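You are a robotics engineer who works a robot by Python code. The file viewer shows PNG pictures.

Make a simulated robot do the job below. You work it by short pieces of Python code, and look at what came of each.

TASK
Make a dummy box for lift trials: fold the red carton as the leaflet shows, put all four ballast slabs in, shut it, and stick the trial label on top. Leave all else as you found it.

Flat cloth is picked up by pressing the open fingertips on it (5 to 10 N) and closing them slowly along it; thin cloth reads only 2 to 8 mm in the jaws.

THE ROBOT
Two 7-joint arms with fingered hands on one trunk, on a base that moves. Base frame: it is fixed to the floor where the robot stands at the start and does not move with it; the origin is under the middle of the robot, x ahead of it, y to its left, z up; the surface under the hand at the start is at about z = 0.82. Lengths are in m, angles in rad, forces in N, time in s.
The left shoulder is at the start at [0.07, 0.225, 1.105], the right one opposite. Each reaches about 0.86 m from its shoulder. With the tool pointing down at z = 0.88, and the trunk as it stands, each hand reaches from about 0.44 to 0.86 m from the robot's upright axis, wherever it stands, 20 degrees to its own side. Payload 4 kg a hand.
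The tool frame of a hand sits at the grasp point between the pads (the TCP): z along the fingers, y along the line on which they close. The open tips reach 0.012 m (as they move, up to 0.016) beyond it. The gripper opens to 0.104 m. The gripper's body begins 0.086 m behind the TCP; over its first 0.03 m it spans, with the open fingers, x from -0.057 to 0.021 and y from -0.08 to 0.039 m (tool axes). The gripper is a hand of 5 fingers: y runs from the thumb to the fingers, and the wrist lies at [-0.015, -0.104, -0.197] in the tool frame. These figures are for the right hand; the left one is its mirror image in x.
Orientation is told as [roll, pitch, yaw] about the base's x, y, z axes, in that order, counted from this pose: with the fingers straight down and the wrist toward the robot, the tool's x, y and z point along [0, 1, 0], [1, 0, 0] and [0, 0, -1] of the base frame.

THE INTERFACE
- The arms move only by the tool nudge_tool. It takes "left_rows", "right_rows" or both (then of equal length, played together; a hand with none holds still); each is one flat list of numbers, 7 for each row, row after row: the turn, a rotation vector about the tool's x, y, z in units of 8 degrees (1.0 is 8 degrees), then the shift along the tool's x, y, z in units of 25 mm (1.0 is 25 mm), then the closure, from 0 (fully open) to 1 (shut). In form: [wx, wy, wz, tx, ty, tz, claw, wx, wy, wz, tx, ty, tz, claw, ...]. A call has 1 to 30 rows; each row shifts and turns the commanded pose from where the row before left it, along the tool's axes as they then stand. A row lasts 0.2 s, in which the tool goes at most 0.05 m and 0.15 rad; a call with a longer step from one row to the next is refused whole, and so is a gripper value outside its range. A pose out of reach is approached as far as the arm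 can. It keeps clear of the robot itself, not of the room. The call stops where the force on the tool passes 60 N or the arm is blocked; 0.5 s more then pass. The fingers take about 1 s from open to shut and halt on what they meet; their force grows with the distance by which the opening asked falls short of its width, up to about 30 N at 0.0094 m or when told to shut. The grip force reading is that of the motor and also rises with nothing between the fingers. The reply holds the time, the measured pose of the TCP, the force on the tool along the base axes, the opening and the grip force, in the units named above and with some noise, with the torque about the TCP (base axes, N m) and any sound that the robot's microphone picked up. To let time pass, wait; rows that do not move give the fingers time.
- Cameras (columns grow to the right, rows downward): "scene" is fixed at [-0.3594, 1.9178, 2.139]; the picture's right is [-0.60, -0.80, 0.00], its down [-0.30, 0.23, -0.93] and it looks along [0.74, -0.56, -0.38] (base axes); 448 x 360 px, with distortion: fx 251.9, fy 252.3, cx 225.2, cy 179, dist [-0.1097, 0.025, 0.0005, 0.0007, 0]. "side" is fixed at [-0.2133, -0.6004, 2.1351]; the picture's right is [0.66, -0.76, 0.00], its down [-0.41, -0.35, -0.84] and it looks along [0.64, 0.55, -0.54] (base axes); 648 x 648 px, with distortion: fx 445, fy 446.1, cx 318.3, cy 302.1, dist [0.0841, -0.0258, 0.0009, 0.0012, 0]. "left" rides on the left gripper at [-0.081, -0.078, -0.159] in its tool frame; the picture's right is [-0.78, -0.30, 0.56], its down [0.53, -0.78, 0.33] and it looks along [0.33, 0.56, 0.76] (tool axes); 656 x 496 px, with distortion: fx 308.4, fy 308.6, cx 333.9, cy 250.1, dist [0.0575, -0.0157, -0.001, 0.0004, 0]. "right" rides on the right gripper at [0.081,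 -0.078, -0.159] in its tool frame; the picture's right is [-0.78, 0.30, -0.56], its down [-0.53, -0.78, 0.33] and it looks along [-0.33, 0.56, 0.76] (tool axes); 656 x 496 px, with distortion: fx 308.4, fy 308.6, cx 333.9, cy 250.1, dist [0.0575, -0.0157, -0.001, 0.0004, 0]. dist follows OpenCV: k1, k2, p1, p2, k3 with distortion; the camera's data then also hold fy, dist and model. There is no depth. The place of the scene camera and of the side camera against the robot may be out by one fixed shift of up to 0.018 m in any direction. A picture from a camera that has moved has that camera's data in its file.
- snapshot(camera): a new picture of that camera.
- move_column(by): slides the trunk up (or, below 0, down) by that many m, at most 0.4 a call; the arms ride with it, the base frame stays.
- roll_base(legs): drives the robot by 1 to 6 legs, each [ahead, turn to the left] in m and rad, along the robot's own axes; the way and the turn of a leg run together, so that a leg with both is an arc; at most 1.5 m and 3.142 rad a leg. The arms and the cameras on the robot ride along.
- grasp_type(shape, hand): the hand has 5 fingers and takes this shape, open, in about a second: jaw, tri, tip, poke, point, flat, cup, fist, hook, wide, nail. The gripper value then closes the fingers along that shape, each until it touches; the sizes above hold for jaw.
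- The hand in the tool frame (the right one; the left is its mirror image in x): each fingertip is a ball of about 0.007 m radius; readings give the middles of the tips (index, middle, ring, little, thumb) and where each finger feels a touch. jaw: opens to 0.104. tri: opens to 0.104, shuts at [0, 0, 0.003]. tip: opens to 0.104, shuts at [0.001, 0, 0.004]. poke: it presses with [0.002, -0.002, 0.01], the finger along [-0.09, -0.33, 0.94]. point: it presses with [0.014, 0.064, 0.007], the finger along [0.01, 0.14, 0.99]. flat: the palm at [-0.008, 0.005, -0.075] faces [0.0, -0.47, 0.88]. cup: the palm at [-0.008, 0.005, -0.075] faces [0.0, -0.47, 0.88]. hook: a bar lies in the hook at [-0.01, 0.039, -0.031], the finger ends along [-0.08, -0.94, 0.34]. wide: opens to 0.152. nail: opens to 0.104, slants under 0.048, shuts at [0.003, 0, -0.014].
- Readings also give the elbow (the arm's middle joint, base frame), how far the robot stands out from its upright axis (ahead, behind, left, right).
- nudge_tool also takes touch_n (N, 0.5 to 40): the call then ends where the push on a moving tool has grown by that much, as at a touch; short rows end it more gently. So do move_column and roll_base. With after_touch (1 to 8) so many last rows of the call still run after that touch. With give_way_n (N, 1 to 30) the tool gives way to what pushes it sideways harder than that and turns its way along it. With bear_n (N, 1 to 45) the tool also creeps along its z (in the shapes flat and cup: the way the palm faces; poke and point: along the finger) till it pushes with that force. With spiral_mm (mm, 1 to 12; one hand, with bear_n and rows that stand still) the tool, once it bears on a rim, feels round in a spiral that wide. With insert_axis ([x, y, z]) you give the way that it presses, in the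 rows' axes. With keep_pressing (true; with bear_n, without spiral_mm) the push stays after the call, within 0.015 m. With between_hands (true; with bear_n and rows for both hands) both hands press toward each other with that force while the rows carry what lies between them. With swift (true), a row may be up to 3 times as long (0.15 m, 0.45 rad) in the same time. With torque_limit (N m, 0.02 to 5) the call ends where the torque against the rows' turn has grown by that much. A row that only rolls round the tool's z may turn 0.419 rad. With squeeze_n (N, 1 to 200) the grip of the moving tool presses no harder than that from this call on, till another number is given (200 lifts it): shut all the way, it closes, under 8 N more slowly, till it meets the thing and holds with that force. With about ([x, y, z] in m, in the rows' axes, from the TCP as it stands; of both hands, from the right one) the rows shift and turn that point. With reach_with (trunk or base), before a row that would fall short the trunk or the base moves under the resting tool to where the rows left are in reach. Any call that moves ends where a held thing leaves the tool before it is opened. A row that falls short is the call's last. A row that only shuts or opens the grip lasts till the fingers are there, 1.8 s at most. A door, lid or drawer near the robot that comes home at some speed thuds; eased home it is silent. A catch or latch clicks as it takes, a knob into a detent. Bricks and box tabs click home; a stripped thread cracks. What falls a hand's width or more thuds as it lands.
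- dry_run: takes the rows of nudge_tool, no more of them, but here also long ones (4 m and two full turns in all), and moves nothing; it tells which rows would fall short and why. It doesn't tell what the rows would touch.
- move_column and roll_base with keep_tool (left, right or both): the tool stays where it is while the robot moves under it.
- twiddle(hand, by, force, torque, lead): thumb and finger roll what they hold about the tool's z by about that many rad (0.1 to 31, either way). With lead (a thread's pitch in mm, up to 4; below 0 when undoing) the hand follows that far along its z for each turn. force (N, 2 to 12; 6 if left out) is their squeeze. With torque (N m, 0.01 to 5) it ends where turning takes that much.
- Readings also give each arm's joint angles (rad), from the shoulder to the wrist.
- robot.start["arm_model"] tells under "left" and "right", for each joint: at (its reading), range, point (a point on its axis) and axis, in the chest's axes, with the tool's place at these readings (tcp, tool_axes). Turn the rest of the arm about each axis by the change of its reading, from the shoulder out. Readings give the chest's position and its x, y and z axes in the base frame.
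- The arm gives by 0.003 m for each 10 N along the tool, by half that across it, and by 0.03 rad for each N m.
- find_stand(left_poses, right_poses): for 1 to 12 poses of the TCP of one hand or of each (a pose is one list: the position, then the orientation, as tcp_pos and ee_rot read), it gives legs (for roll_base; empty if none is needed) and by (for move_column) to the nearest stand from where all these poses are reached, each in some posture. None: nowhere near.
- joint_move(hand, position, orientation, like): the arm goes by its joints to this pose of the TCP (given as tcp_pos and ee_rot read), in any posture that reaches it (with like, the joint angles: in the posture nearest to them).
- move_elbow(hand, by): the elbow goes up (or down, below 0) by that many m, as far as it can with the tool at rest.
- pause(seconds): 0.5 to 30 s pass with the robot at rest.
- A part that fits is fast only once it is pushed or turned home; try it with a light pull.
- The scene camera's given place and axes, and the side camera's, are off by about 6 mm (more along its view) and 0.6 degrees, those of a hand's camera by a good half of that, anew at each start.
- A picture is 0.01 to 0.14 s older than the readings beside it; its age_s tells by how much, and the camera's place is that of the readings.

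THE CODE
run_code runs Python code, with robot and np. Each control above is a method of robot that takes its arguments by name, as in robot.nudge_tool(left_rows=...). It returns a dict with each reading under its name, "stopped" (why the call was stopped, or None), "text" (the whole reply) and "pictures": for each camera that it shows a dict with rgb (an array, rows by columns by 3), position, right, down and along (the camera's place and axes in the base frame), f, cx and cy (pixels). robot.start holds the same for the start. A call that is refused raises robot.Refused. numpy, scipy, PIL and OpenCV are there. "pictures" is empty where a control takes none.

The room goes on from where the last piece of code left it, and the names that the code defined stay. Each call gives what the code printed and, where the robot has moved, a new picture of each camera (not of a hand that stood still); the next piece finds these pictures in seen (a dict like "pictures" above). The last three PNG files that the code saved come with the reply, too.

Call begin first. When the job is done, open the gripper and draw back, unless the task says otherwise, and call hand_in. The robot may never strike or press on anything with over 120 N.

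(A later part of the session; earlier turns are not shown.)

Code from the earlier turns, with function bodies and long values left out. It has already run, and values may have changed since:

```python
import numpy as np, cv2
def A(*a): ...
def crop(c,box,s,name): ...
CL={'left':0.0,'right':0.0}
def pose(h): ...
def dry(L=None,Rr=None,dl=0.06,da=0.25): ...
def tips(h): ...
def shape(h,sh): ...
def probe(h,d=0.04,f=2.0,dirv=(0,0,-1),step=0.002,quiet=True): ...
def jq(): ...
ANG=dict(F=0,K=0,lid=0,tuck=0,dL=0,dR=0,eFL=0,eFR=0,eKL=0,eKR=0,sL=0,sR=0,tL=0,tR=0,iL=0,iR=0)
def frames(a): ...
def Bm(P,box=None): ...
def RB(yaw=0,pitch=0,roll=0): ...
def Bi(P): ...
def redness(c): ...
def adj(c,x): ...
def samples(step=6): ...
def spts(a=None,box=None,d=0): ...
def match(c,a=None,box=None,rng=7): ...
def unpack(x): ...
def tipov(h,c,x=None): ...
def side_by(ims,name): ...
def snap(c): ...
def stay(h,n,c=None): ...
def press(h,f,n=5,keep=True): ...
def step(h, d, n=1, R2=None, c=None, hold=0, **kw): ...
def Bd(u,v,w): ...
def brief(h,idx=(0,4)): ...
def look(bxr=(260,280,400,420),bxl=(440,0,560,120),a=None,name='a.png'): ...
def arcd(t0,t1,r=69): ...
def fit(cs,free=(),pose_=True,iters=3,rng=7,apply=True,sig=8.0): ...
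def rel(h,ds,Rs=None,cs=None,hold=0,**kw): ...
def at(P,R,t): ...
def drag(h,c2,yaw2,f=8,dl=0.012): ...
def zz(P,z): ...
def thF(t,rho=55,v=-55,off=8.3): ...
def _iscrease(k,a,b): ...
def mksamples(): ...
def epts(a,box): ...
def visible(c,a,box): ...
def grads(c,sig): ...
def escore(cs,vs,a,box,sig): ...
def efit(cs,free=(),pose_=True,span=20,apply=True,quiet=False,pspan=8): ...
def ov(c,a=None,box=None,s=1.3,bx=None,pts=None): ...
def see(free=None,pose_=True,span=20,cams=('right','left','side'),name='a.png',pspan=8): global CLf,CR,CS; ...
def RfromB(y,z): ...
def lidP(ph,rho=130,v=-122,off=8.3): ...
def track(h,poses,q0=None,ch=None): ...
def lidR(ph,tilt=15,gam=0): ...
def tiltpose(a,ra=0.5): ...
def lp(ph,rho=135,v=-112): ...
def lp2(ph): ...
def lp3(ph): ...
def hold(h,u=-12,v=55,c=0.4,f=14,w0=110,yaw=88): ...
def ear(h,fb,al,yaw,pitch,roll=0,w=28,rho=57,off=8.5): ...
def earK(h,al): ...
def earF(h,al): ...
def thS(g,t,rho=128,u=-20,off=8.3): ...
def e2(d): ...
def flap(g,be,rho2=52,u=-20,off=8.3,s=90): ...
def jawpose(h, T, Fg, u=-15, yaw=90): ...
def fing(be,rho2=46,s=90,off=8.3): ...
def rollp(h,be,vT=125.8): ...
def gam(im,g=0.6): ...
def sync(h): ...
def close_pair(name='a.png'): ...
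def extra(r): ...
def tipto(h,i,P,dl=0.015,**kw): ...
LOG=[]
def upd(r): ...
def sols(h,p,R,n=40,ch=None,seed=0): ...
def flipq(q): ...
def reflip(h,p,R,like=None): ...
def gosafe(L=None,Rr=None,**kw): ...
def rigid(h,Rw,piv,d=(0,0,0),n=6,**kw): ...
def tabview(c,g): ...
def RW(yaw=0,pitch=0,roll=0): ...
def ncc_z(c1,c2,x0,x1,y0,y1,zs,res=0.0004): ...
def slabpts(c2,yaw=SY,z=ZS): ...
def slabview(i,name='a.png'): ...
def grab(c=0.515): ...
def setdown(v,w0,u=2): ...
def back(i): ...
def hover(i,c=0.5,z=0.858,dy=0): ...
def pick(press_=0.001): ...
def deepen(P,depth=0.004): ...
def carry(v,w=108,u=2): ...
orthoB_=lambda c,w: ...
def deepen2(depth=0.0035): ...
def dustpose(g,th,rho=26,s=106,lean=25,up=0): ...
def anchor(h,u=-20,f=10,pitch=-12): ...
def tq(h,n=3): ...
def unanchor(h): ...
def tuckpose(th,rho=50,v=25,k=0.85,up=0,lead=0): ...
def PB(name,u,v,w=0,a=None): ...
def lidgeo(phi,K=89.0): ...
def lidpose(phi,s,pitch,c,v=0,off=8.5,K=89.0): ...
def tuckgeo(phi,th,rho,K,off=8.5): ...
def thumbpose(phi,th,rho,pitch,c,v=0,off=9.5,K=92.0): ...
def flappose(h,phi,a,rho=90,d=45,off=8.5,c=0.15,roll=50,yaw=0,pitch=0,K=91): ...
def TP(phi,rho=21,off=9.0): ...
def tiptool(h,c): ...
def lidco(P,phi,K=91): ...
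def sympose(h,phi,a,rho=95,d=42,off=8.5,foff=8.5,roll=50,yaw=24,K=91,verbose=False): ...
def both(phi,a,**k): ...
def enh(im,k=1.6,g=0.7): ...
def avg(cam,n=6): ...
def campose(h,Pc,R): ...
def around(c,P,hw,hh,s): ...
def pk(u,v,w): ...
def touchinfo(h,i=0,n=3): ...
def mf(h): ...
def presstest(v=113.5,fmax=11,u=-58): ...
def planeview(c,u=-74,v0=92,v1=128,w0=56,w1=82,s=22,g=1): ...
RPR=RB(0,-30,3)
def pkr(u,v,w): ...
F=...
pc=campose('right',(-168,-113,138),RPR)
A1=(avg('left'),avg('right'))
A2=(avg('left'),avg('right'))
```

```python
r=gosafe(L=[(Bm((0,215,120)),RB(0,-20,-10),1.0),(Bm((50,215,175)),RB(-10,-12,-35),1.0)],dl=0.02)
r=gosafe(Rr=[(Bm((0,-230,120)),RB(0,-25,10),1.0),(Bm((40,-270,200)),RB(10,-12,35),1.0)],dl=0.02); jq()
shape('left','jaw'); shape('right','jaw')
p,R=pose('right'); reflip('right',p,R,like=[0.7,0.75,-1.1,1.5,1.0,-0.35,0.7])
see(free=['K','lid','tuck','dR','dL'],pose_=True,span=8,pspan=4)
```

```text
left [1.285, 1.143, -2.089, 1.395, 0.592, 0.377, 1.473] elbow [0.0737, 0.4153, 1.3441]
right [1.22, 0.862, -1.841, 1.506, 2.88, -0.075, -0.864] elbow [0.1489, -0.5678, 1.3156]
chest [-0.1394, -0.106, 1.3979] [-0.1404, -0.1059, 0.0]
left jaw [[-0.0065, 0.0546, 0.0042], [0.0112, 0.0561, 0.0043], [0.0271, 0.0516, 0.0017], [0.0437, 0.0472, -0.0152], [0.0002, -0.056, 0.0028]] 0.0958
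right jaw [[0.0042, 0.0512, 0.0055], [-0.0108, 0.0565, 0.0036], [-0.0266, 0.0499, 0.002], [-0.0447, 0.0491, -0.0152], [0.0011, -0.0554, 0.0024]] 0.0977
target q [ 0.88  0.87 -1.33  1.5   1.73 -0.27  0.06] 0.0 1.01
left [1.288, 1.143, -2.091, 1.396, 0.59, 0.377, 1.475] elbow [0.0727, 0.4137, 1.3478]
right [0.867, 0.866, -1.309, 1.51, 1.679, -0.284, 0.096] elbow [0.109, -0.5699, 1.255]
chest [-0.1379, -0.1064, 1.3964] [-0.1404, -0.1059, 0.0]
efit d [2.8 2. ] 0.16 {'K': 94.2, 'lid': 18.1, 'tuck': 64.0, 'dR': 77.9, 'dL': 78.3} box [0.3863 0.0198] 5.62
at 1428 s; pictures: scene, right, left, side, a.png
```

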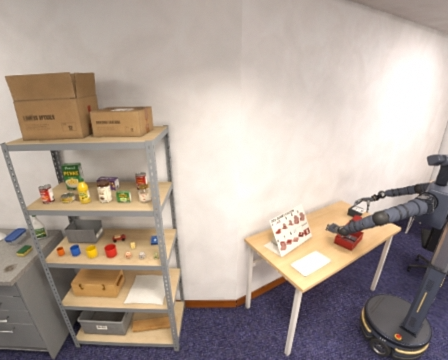

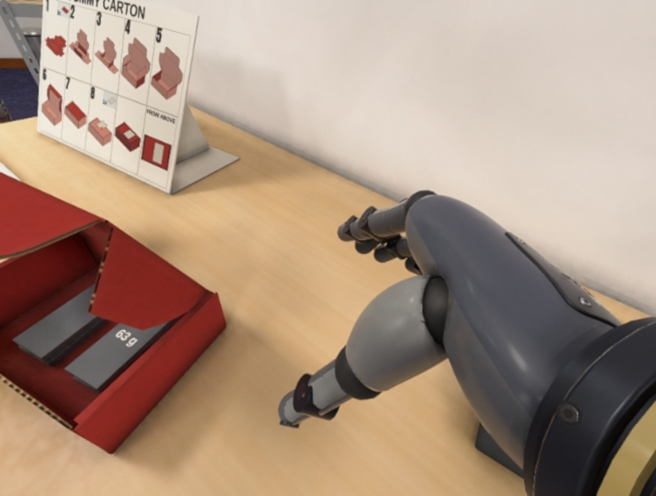

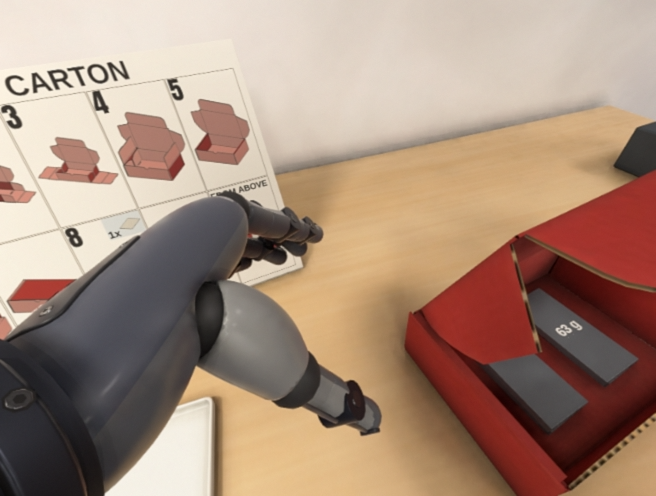

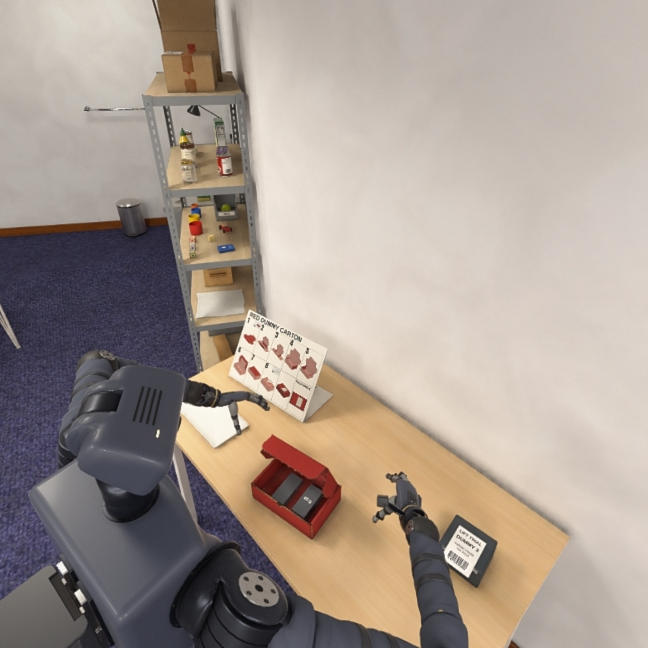

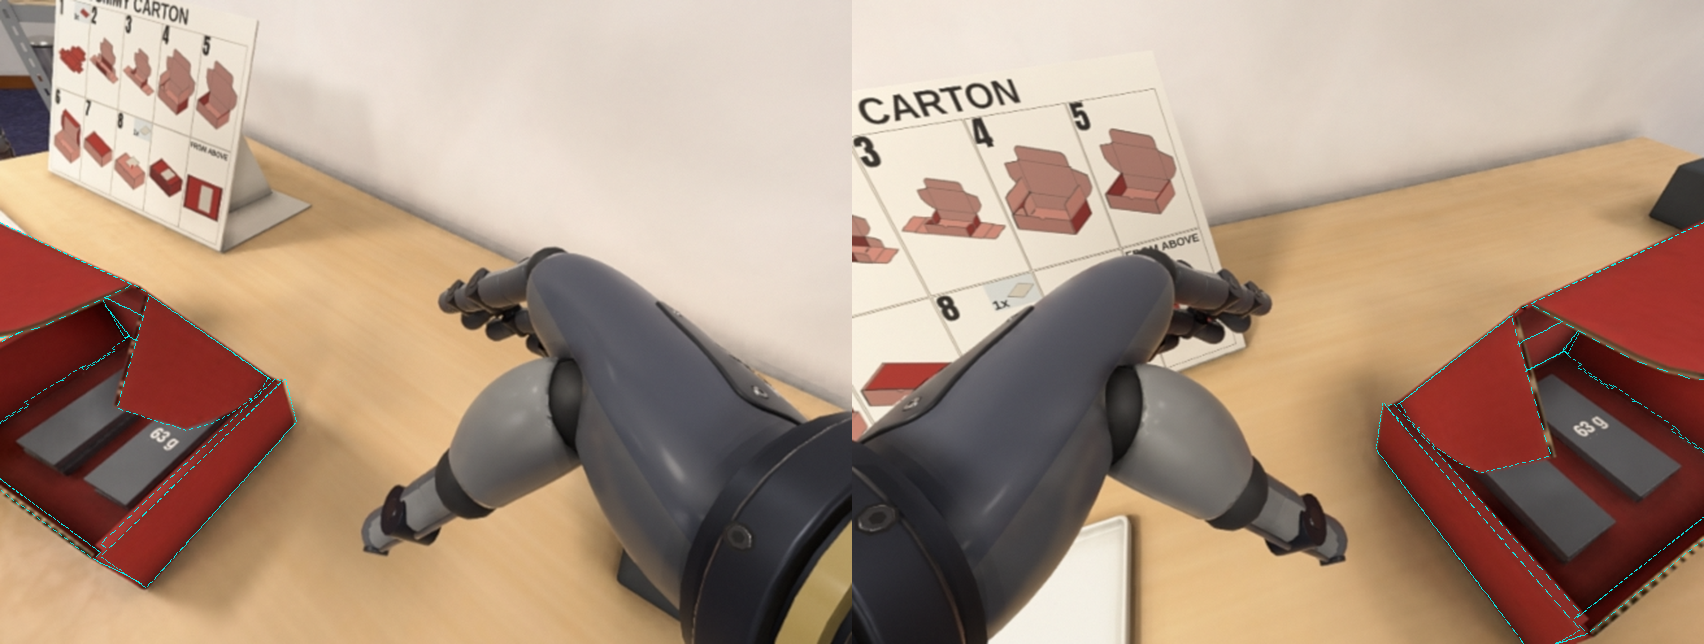

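```python
r=upd(robot.move_elbow(hand='left',by=-0.2)); jq()
CL['left']=0.0; CL['right']=0.0
kw=dict(rho=108,d=40,off=32,foff=30,K=93)
pl=sympose('left',68,80,**kw); pr=sympose('right',68,80,**kw)
dry(L=[pl,sympose('left',68,95,rho=108),sympose('left',45,95)]); dry(Rr=[pr,sympose('right',68,95,rho=108),sympose('right',45,95)])
r=gosafe(L=[(pl[0]+Bd(0,20,10),pl[1],pl[2]),pl],Rr=[(pr[0]+Bd(0,-20,10),pr[1],pr[2]),pr],dl=0.02); jq()
see(free=['K','lid','tuck','dR','dL'],pose_=True,span=8,pspan=4)
```

```text
>> 1431.0 ['left hand out of reach, approached as far as the arm can: row 1']
left [0.213, 0.948, -0.417, 1.395, -1.23, 0.599, 2.714] elbow [-0.012, 0.3817, 1.2067]
right [0.848, 0.862, -1.279, 1.508, 1.665, -0.298, 0.094] elbow [0.1087, -0.5679, 1.2518]
chest [-0.1381, -0.1064, 1.3968] [-0.1404, -0.1059, 0.0]
5 rows: every row is in reach
left fingertips at the last pose, as now bent (base frame): [[0.413, 0.105, 0.988], [0.425, 0.111, 0.977], [0.435, 0.122, 0.97], [0.442, 0.146, 0.969], [0.331, 0.137, 0.909]]
6 rows: every row is in reach
right fingertips at the last pose, as now bent (base frame): [[0.43, -0.058, 0.988], [0.442, -0.062, 0.978], [0.455, -0.07, 0.97], [0.463, -0.093, 0.966], [0.355, -0.105, 0.909]]
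left [0.321, 0.672, -0.333, 1.103, -1.0, 1.026, 2.292] elbow [0.0306, 0.3207, 1.1554]
right [0.62, 0.405, -0.887, 1.096, 2.171, -0.691, -0.784] elbow [0.1223, -0.4436, 1.1506]
chest [-0.1377, -0.1062, 1.3968] [-0.1404, -0.1059, 0.0]
efit d [0.5 1.5] 0.56 {'K': 94.2, 'lid': 18.4, 'tuck': 61.5, 'dR': 79.1, 'dL': 78.0} box [0.3866 0.0213] 6.17
at 1433 s; pictures: scene, right, left, side, a.png
```

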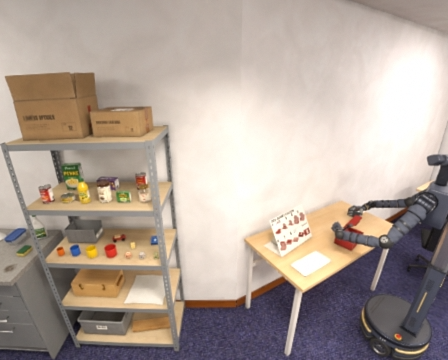

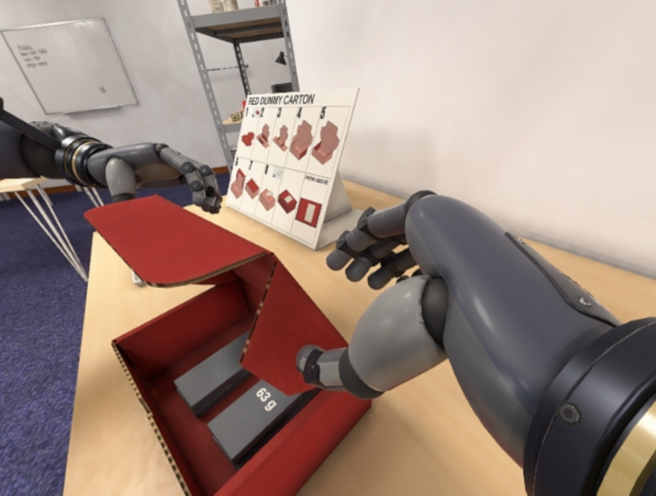

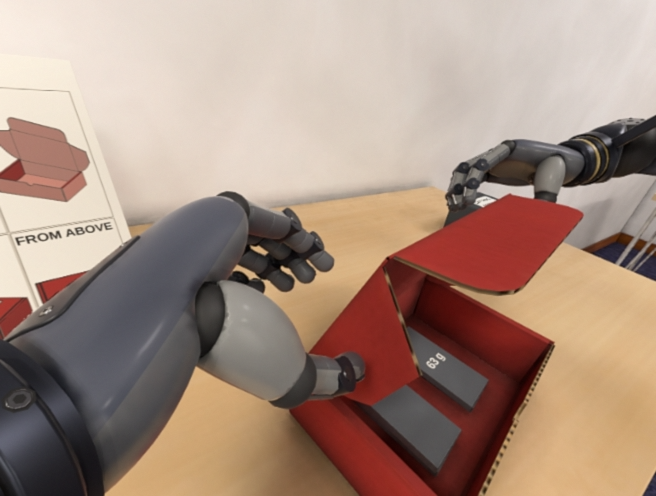

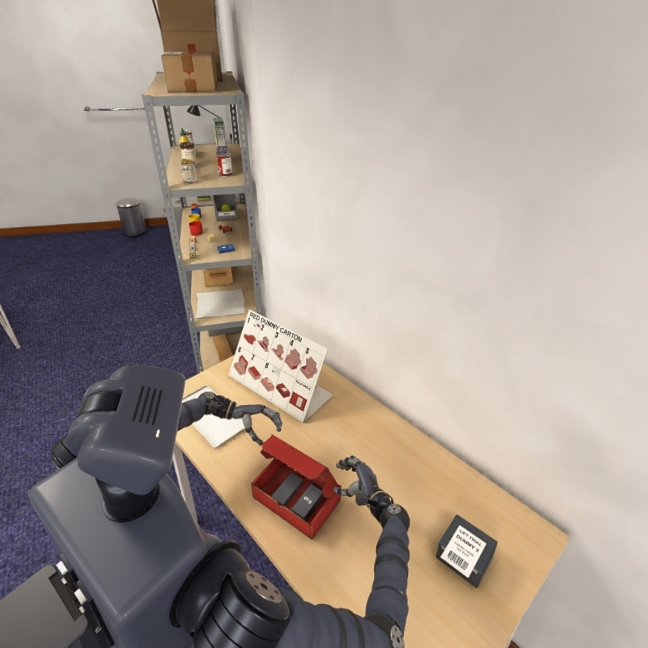

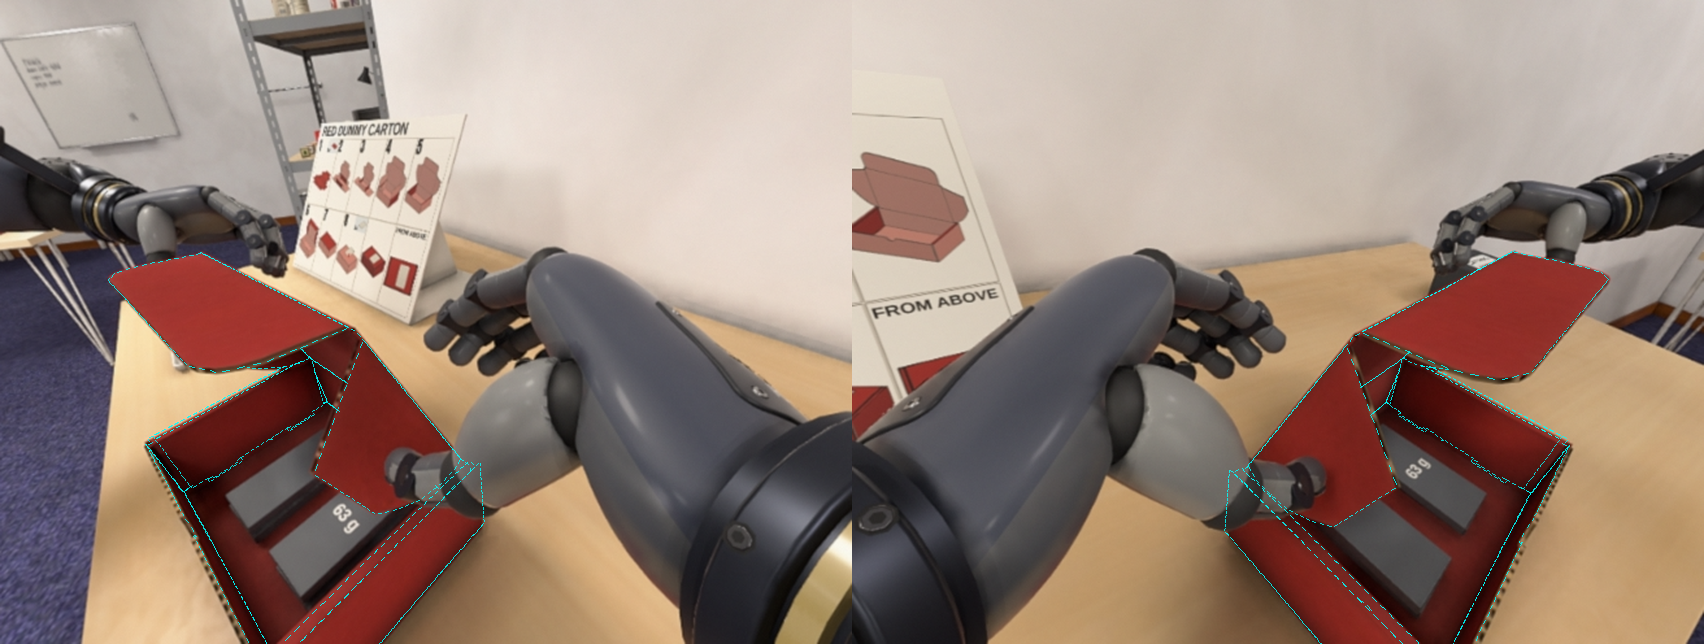

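```python
def sympose(h,phi,a,rho=95,d=42,off=8.5,foff=8.5,roll=50,yaw=24,K=91,verbose=False,pmax=42):
    pitch=-min(pmax,(92-phi)*0.85); best=None
    for c in np.arange(0.1,0.95,0.005):
        p,R,_=flappose(h,phi,a,rho,d,off,c,roll,yaw,pitch,K); L=[lidco(p+R@t,phi,K) for t in tiptool(h,c)]
        e=abs(min(L[0][2],L[1][2])-foff)
        if best is None or e<best[0]: best=(e,p,R,c,L)
    if verbose: print(h[0],phi,round(best[3],2),np.round(best[4],0).tolist(),'thumb w',Bi(best[1]+best[2]@tiptool(h,best[3])[4])[2])
    return best[1:4]
for phi,rho,d in ((45,106,38),(38,106,34),(30,108,30)): sympose('left',phi,94,rho=rho,d=d,verbose=True,yaw=28)
r=gosafe(**both(68,80,off=11,foff=22,rho=114,d=38,K=93,yaw=26),dl=0.01)
r=gosafe(**both(68,96,foff=14,rho=114,d=38,K=93,yaw=28),dl=0.005,hold=2); brief('left'); brief('right')
for phi,rho in ((64,113),(58,111),(52,108),(45,105)):
    r=gosafe(**both(phi,96,rho=rho,d=38,K=92,yaw=28),dl=0.005,hold=2); print(phi); brief('left'); brief('right')
ANG.update(K=91,lid=43,tuck=60,dR=94,dL=94)
see(free=['K','lid','tuck','dR','dL'],pose_=True,span=6,pspan=8); jq()
```

```text
l 45 0.65 [[110.0, 91.0, 8.0], [94.0, 97.0, 10.0], [80.0, 106.0, 14.0], [71.0, 123.0, 19.0], [106.0, 113.0, -39.0]] thumb w 116.7
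l 38 0.7 [[106.0, 94.0, 9.0], [90.0, 100.0, 9.0], [76.0, 108.0, 11.0], [66.0, 125.0, 16.0], [106.0, 113.0, -34.0]] thumb w 107.1
l 30 0.72 [[103.0, 95.0, 10.0], [87.0, 100.0, 8.0], [72.0, 109.0, 9.0], [62.0, 126.0, 12.0], [108.0, 113.0, -30.0]] thumb w 96.6
l tcp [ 20.8  98.9 172. ] tips [ 41.1  80.7 183.7] [ -5.4 111.  158.1] F [0.18, 0.95, -0.25] touch [None, None, None, None, [-0.0022, -0.0291, 0.0079]]  []
r tcp [  21.  -101.5  174.4] tips [ 42.6 -83.1 187.7] [  -7.1 -113.8  160.3] F [0.3, -0.28, -0.14] touch [None, None, None, None, [0.0031, -0.0311, 0.009]]  []
64
l tcp [ 13.7 103.9 166.4] tips [ 31.2  86.9 179.2] [-11.6 114.6 152.5] F [-0.8, 1.77, 0.39] touch [None, None, None, None, [-0.0018, -0.0293, 0.0085]] stopped in row 5 (left hand): the held thing left the tool; the commanded pose is now the measured one []
r tcp [  14.  -102.7  164.9] tips [ 31.4 -85.8 177.6] [ -11.5 -114.5  149.6] F [-0.04, -1.22, 0.35] touch [None, None, None, None, [0.0017, -0.0284, 0.0089]] stopped in row 5 (left hand): the held thing left the tool; the commanded pose is now the measured one []
58
l tcp [  4.4 103.4 158. ] tips [ 20.8  86.9 172.2] [-16.7 111.6 143. ] F [-0.14, 0.83, 0.01] touch [None, None, None, None, [-0.0021, -0.0261, 0.0103]]  []
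r tcp [   4.1 -103.3  158.1] tips [ 20.6 -87.1 172.8] [ -17.4 -112.6  143.6] F [0.08, -1.05, -0.18] touch [None, None, None, None, [0.0027, -0.0258, 0.0095]]  []
52
l tcp [ -2.3 102.2 146.1] tips [ 12.9  86.2 162. ] [-22.1 109.5 129.3] F [-0.05, 1.0, 1.44] touch [[-0.0068, 0.0212, 0.0064], None, None, None, [-0.0034, -0.0249, 0.0104]]  []
r tcp [  -1.5 -101.8  147.4] tips [ 13.6 -86.2 164.1] [ -21.8 -110.5  130.7] F [-0.41, -1.08, 0.62] touch [None, None, None, None, [0.0035, -0.0252, 0.0103]]  []
45
l tcp [ -8.  105.6 133.4] tips [  4.7  92.4 151.7] [-25.2 112.4 113.9] F [-0.07, 0.37, 0.38] touch [[-0.0077, 0.0188, 0.0055], None, None, None, [-0.0028, -0.0286, 0.0118]]  []
r tcp [ -10.4 -106.8  133.1] tips [  3.1 -92.1 151.9] [ -26.1 -112.8  116.3] F [0.16, -0.18, 0.97] touch [[0.0073, 0.0198, 0.0065], None, None, None, [0.0021, -0.0256, 0.0119]]  []
efit d [-2.4  0.3] -0.22 {'K': 90.3, 'lid': 44.8, 'tuck': 59.0, 'dR': 93.5, 'dL': 93.7} box [0.3842 0.0213] 5.95
left [0.22, 0.506, -0.199, 0.948, -0.838, 1.229, 1.763] elbow [0.013, 0.2777, 1.1175]
right [0.436, 0.22, -0.62, 0.895, 2.3, -0.967, -1.415] elbow [0.0831, -0.3916, 1.1103]
chest [-0.1381, -0.1062, 1.3968] [-0.1404, -0.1059, 0.0]
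at 1441 s; pictures: scene, right, left, side, a.png
```

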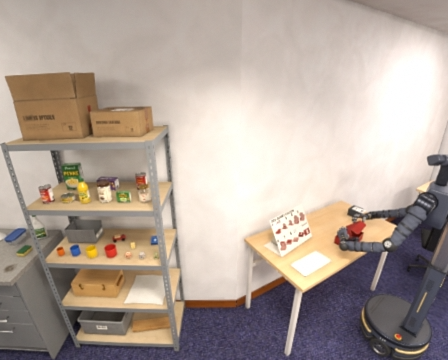

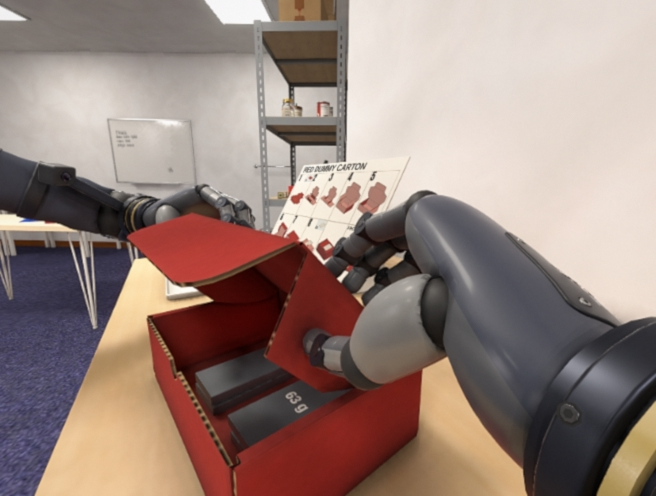

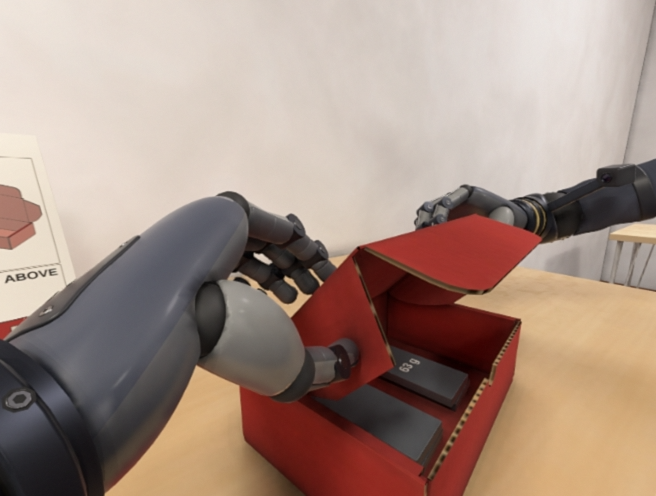

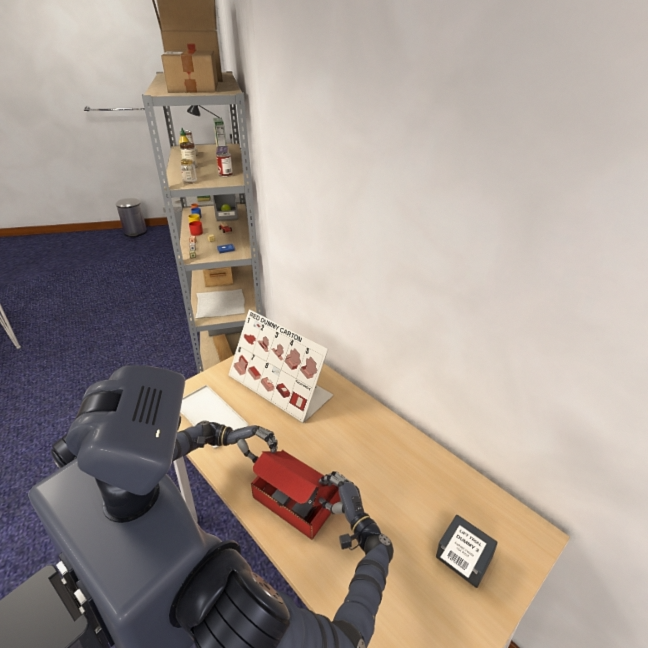

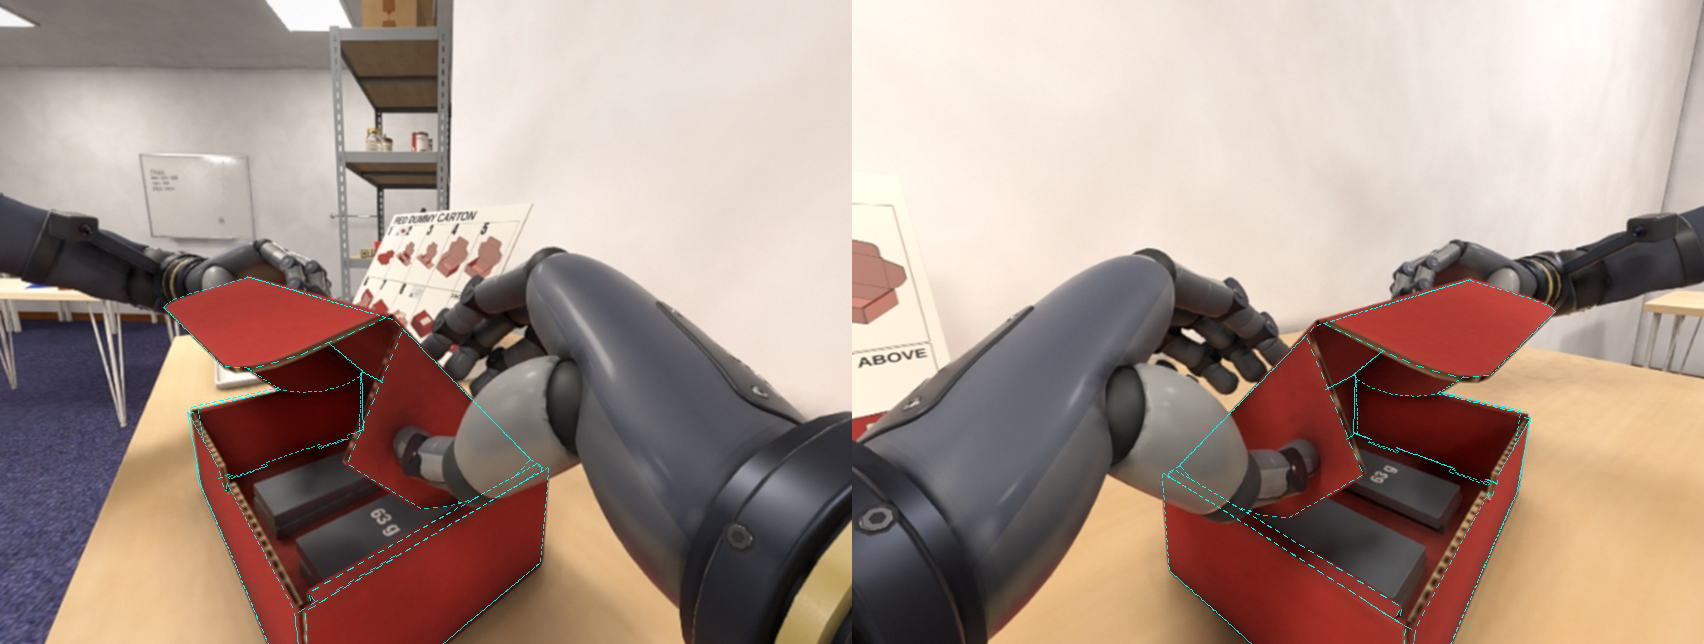

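```python
for phi,rho,d in ((38,106,34),(30,108,29)):
    r=gosafe(**both(phi,93,rho=rho,d=d,K=91,yaw=28),dl=0.005,hold=3); print(phi); brief('left'); brief('right')
ANG.update(K=91,lid=59,tuck=60,dR=93,dL=93)
see(free=['K','lid','tuck','dR','dL'],pose_=True,span=6,pspan=5,name='b.png')
r=upd(robot.pause(seconds=5))
seq=[(36,90,9,8.5),(43,88,14,8.5),(50,88,18,9),(56,88,22,12)]
r=gosafe(L=[sympose('left',p_,a,rho=106,d=32,off=o,foff=f,yaw=28) for p_,a,o,f in seq],Rr=[sympose('right',p_,a,rho=106,d=32,off=o,foff=f,yaw=28) for p_,a,o,f in seq],dl=0.005,hold=1); brief('left'); brief('right')
pl,Rl=pose('left'); pr,Rr_=pose('right')
r=gosafe(L=[(pl+Bd(8,50,15),Rl,0.5)],Rr=[(pr+Bd(8,-50,15),Rr_,0.5)],dl=0.015)
ANG.update(lid=40)
see(free=['K','lid','tuck','dR','dL'],pose_=True,span=10,pspan=4)
```

```text
38
l tcp [-13.5 107.9 127.3] tips [ -4.6  95.5 142. ] [-26.3 112.7 113.2] F [0.63, 0.68, 1.07] touch [[-0.0053, 0.0143, 0.0058], [0.01, 0.0143, 0.0061], None, None, [-0.0037, -0.0216, 0.0111]]  []
r tcp [ -12.6 -107.6  124.6] tips [ -2.5 -95.  140.8] [ -24.3 -111.4  112.5] F [1.01, -0.8, 0.39] touch [None, [-0.0111, 0.0155, 0.0064], None, None, [0.0024, -0.02, 0.011]]  []
30
l tcp [-18.2 108.9 111.9] tips [ -8.2  95.1 128. ] [-32.6 113.7  94.8] F [0.28, 0.81, 1.13] touch [None, [0.0121, 0.0164, 0.0064], None, None, [-0.0025, -0.0257, 0.0111]]  []
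r tcp [ -17.  -110.3  114.9] tips [ -8.5 -99.2 131.3] [ -28.9 -114.   101.3] F [0.87, -1.2, 0.75] touch [None, [-0.0114, 0.0152, 0.0065], None, None, [0.0033, -0.0205, 0.0118]]  []
efit d [ 0.8 -1.7] 0.09 {'K': 91.0, 'lid': 58.9, 'tuck': 61.3, 'dR': 93.0, 'dL': 90.6} box [0.3851 0.0197] 6.04
l tcp [-18.  110.2 112.3] tips [ -9.7  98.2 127.1] [-30.8 114.5  95.2] F [0.3, 0.8, 1.0] touch [None, [0.0114, 0.0156, 0.0074], None, None, [-0.0029, -0.024, 0.0118]] stopped in row 2 (right hand): the held thing left the tool; the commanded pose is now the measured one []
r tcp [ -17.9 -108.7  114.7] tips [ -9.1 -95.7 130.4] [ -32.7 -114.5   97.9] F [-0.2, -0.4, 0.9] touch [None, None, None, None, [0.0037, -0.0254, 0.012]] stopped in row 2 (right hand): the held thing left the tool; the commanded pose is now the measured one []
efit d [-0.4  0.5] 0.0 {'K': 96.0, 'lid': 41.4, 'tuck': 66.7, 'dR': 86.0, 'dL': 81.4} box [0.3847 0.0201] 6.04
at 1452 s; pictures: scene, right, left, side, b.png, a.png
```

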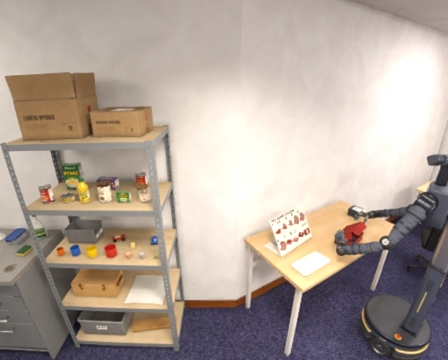

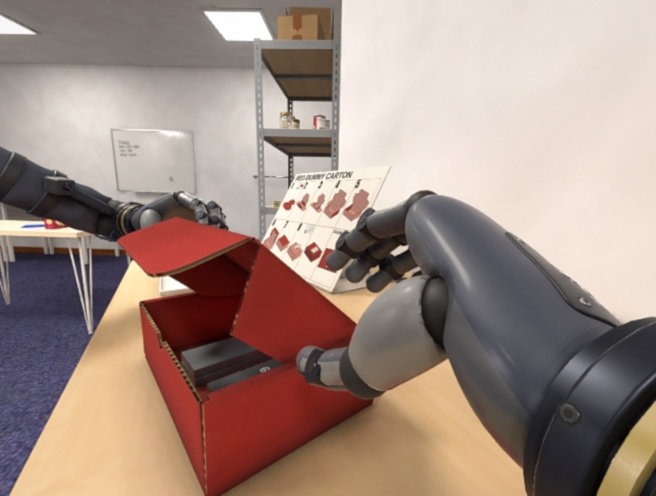

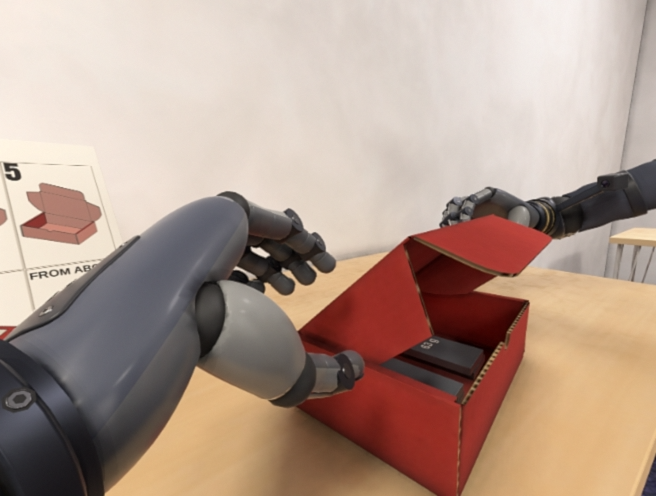

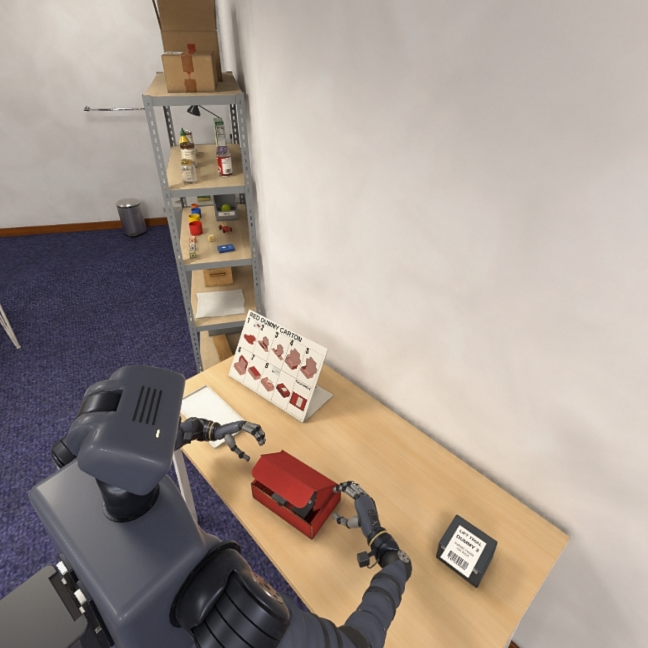

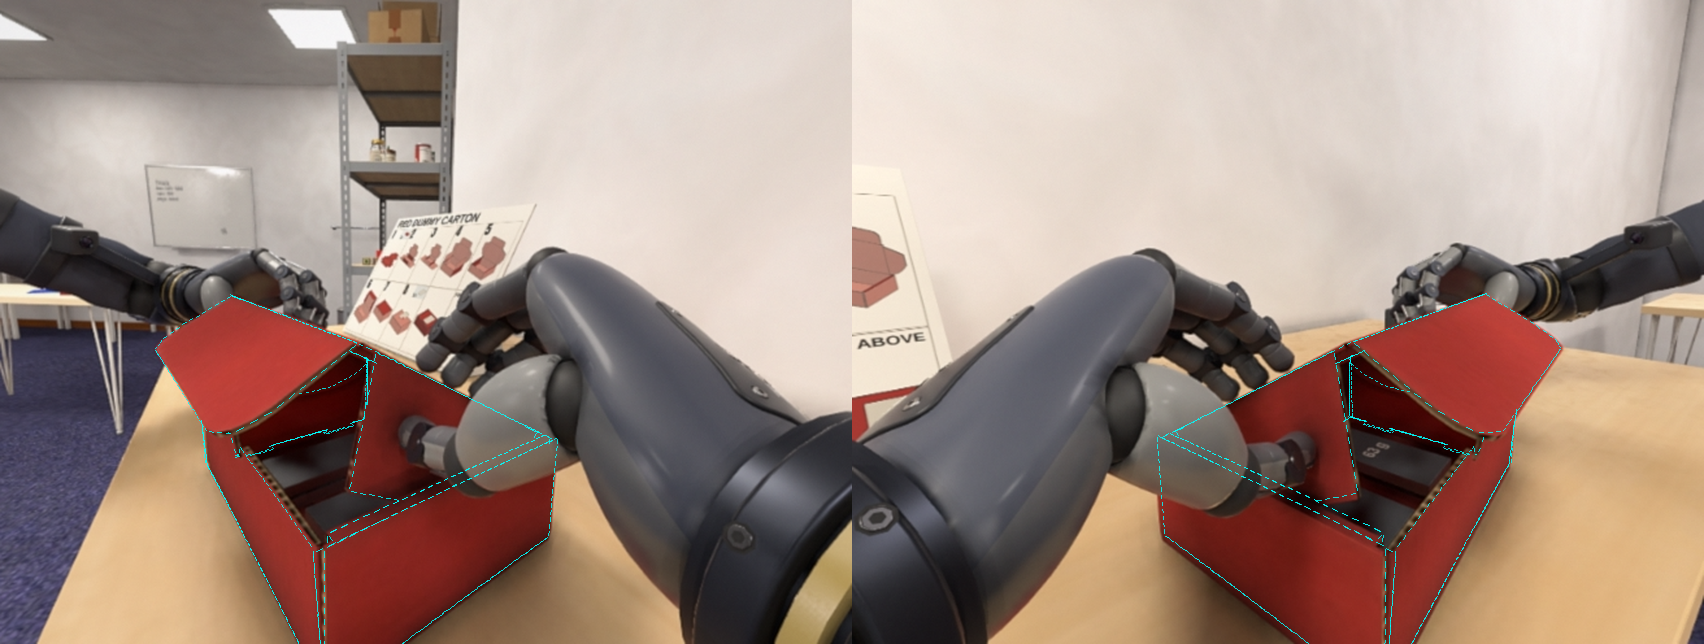

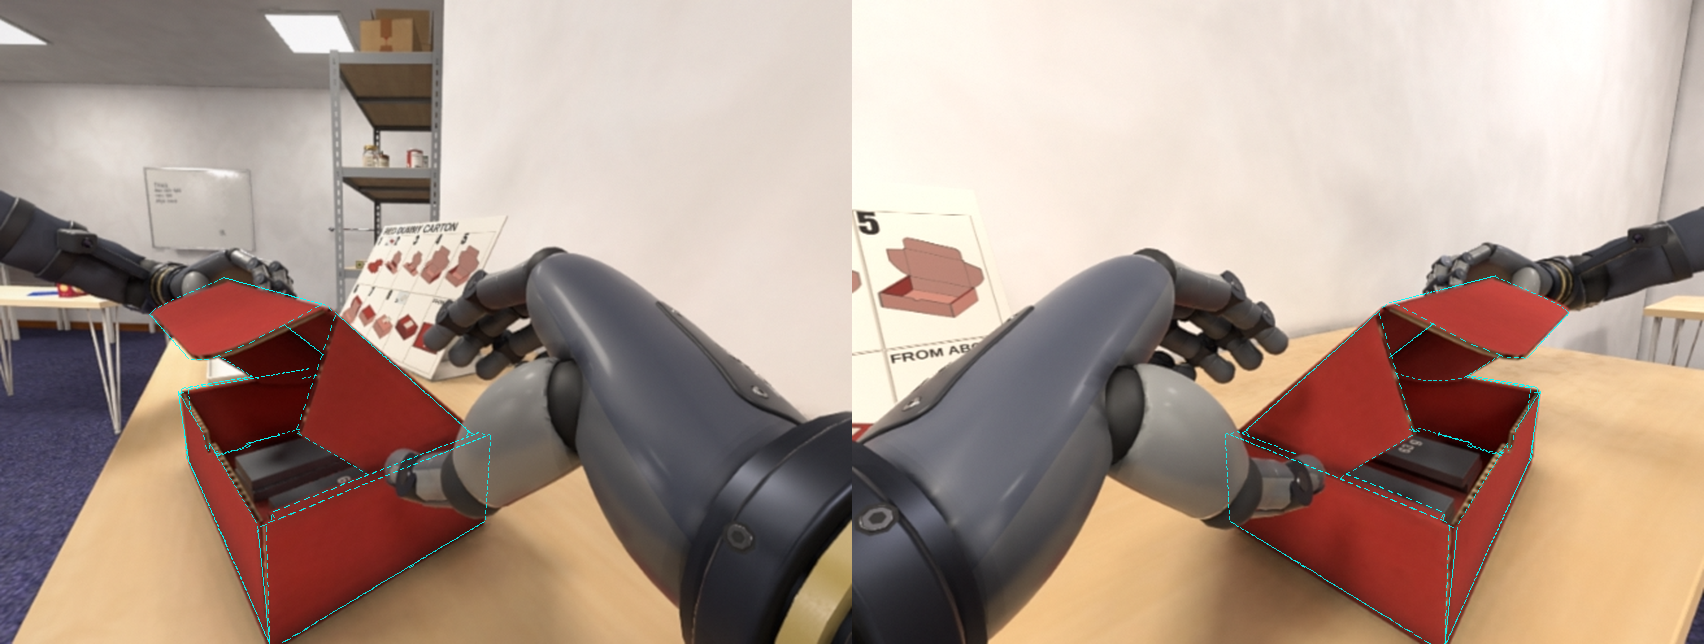

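```python
from scipy.optimize import brentq
def straddle(phi,th,rho=36,c=0.58,v=70,toff=8.5,foff=8.5,K=91,verbose=False,up=0):
    T=tuckgeo(phi,th,rho,K,toff); hinge,d,n=lidgeo(phi,K); D=15+104*(1-c)
    Ff=lambda s: hinge+d*(150.5-s)+n*foff
    s=brentq(lambda s: np.linalg.norm(Ff(s)-T)-D,-10,90); y=Ff(s)-T; pitch=-np.degrees(np.arctan2(y[1],y[0]))-1
    R=RB(0,pitch); t=A(0,-(0.008+0.052*(1-c)),0.003)
    if verbose: print(phi,th,'s',round(s,1),'pitch',round(pitch,1),'thumb',np.round(T,1),'tip',np.round(tuckgeo(phi,th,63.2,K,0),1))
    return at(Bm((T[0],v,T[1])),R,t)+A(0,0,up),R,c
for a in ((43,64),(31,64),(30,85),(29,106),(25,106),(20,104)): straddle(*a,verbose=True)
RBS=RB(-33,-8,-55); cB=0.35
def backstop(gap,v=84,w=52): 
    return at(Bm((79+7+gap,v,w)),RBS,tiptool('left',cB)[0]),RBS,cB
p,R,c=backstop(0); print(np.round([Bi(p+R@t) for t in tiptool('left',c)]))
pl,Rl=pose('left'); pr,Rr_=pose('right')
r=gosafe(L=[(pl+Bd(20,30,130),RB(-25,-20,-50),0.35)],Rr=[(pr+Bd(0,-20,90),RB(20,-30,35),0.5),(Bm((-20,-150,290)),RB(5,-15,10),0.58)],dl=0.025); jq()
r=upd(robot.move_column(by=-0.09)); jq(); brief('left'); brief('right')
dry(L=[backstop(25,v=140,w=80),backstop(15),backstop(0)])
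dry(Rr=[straddle(43,64,up=0.05),straddle(43,64),straddle(31,64),straddle(29,106),straddle(20,104)]);
```

```text
43 64 s 22.0 pitch 2.7 thumb [-70.6 166.7] tip [-93. 149.]
31 64 s 22.0 pitch -9.3 thumb [-87.7 134. ] tip [-105.9  112.1]
30 85 s 27.6 pitch -19.0 thumb [-81.9 119.6] tip [-90.5  92.5]
29 106 s 38.9 pitch -22.8 thumb [-71.9 108.8] tip [-69.8  80.4]
25 106 s 38.9 pitch -26.8 thumb [-74.3  98.4] tip [-70.2  70.2]
20 104 s 37.5 pitch -31.8 thumb [-77.5  85.5] tip [-71.9  57.6]
[[ 86.  84.  52.]
 [ 93.  91.  38.]
 [102. 100.  27.]
 [112. 117.  22.]
 [ 20. 132.  36.]]
left [0.216, 0.918, -0.251, 1.342, -0.878, 1.042, 2.435] elbow [-0.0086, 0.3784, 1.2018]
right [0.379, 0.248, -0.632, 2.084, 0.11, -1.363, 0.625] elbow [0.0663, -0.4012, 1.1038]
chest [-0.138, -0.1064, 1.3966] [-0.1404, -0.1059, 0.0]
left [0.216, 0.916, -0.25, 1.342, -0.881, 1.044, 2.436] elbow [-0.0069, 0.3772, 1.1128]
right [0.38, 0.25, -0.632, 2.082, 0.113, -1.361, 0.625] elbow [0.0668, -0.3993, 1.0128]
chest [-0.1406, -0.107, 1.3089] [-0.1404, -0.1059, 0.0]
l tcp [ 10.8 189.4 168.9] tips [ 42.7 167.  184.8] [-25.7 204.1 152.3] F [0.3, -0.1, 0.1] touch None  []
r tcp [ -20.3 -148.7  200.6] tips [   7.8 -139.8  205.3] [ -48.6 -150.8  189.7] F [0.1, 0.4, -0.3] touch None  []
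6 rows: left hand would fall short: row 3 (row 3: the arm is stretched; short by 0.012 m and 0.017 rad; another posture of the arm reaches the last pose; with reach_with the robot looks for a place from which the rows are in reach)
left fingertips at the last pose, as now bent (base frame): [[0.46, 0.112, 0.873], [0.466, 0.12, 0.859], [0.474, 0.131, 0.848], [0.486, 0.146, 0.843], [0.39, 0.153, 0.858]]
8 rows: every row is in reach
right fingertips at the last pose, as now bent (base frame): [[0.35, 0.093, 0.937], [0.352, 0.076, 0.937], [0.353, 0.059, 0.94], [0.35, 0.045, 0.953], [0.301, 0.082, 0.907]]
at 1457 s; pictures: scene, right, left, side
```

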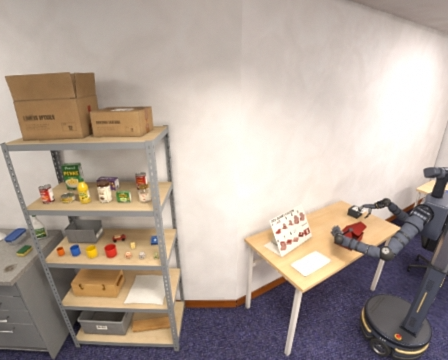

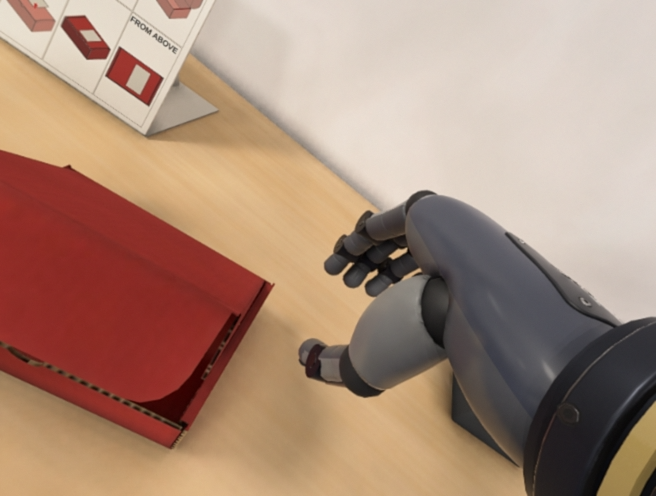

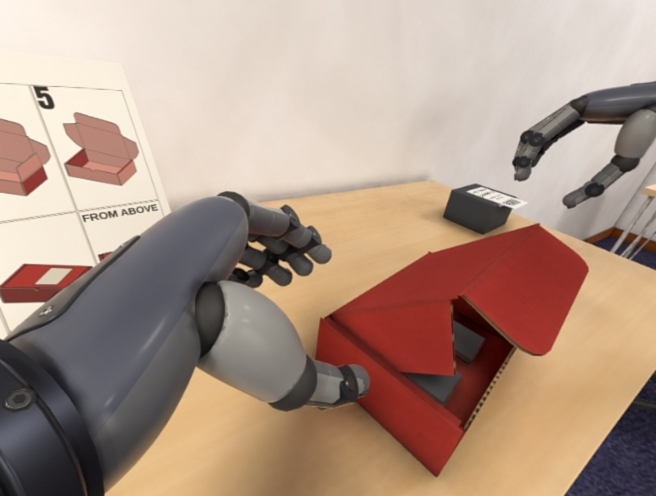

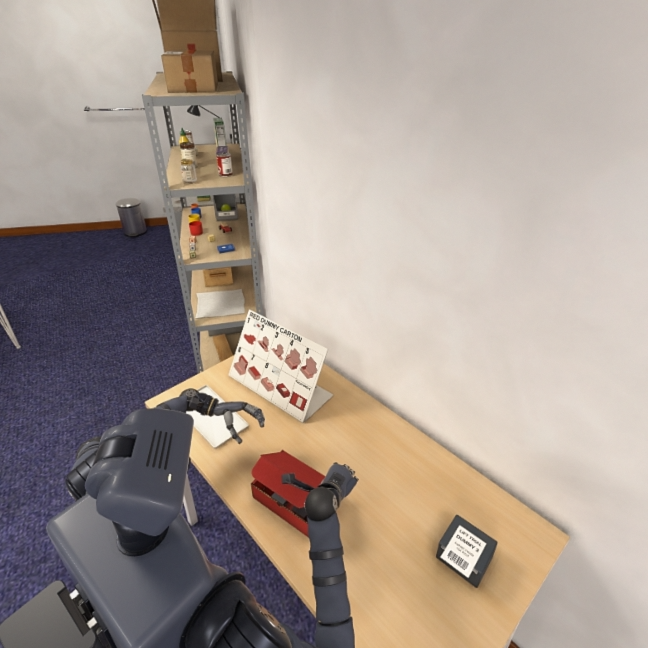

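```python
r=upd(robot.roll_base(legs=[[0.05,0.0]])); jq()
see(free=['K','lid','tuck'],pose_=True,span=6,pspan=5,name='b.png')
wl=[backstop(22,v=135,w=95),backstop(18,w=58),backstop(8)]
dry(L=wl)
r=gosafe(L=wl,dl=0.015); brief('left',(0,1,4)); jq()
r=gosafe(Rr=[(Bm((-45,-40,235)),RB(0,-5,0),0.58),straddle(43,64,up=0.035)],dl=0.02); brief('right',(0,1,4)); jq()
see(free=['K','lid','tuck'],pose_=True,span=6,pspan=4)
```

```text
left [0.218, 0.916, -0.253, 1.337, -0.881, 1.045, 2.44] elbow [0.0436, 0.3767, 1.1131]
right [0.38, 0.25, -0.632, 2.082, 0.113, -1.36, 0.625] elbow [0.1183, -0.3984, 1.0124]
chest [-0.0903, -0.1057, 1.3091] [-0.0879, -0.1049, 0.007]
efit d [3.8 2.6] 0.0 {'K': 96.0, 'lid': 42.4, 'tuck': 61.3} box [0.3882 0.0231] 6.04
5 rows: every row is in reach
left fingertips at the last pose, as now bent (base frame): [[0.472, 0.117, 0.874], [0.479, 0.125, 0.86], [0.486, 0.136, 0.848], [0.498, 0.152, 0.844], [0.402, 0.158, 0.858]]
l tcp [ 62.7 112.5  42.2] tips [93.2 84.6 50.1] [99.8 92.6 37. ] [ 26.4 133.6  34.6] F [0.5, 0.6, -0.1] touch None  []
left [0.524, 0.614, -0.548, 0.799, -1.028, 1.248, 2.342] elbow [0.1318, 0.2998, 1.0799]
right [0.379, 0.25, -0.632, 2.082, 0.113, -1.36, 0.625] elbow [0.1149, -0.3981, 1.015]
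chest [-0.0902, -0.1056, 1.3091] [-0.0881, -0.1049, 0.007]
r tcp [-39.5  70.6 202.1] tips [-10.7  76.5 196.8] [-10.5  59.4 196.4] [-70.   70.5 200.3] F [-0.1, 0.3, 0.3] touch None  []
left [0.525, 0.613, -0.548, 0.798, -1.028, 1.25, 2.34] elbow [0.1298, 0.3019, 1.0782]
right [0.979, -0.237, -1.319, 1.562, 0.337, -1.817, 1.335] elbow [0.2458, -0.2314, 1.1368]
chest [-0.0889, -0.1058, 1.3093] [-0.0881, -0.1049, 0.007]
efit d [-0.5 -2.4] 0.3 {'K': 96.0, 'lid': 42.4, 'tuck': 59.7} box [0.3879 0.0206] 6.34
at 1465 s; pictures: scene, right, left, side, b.png, a.png
```

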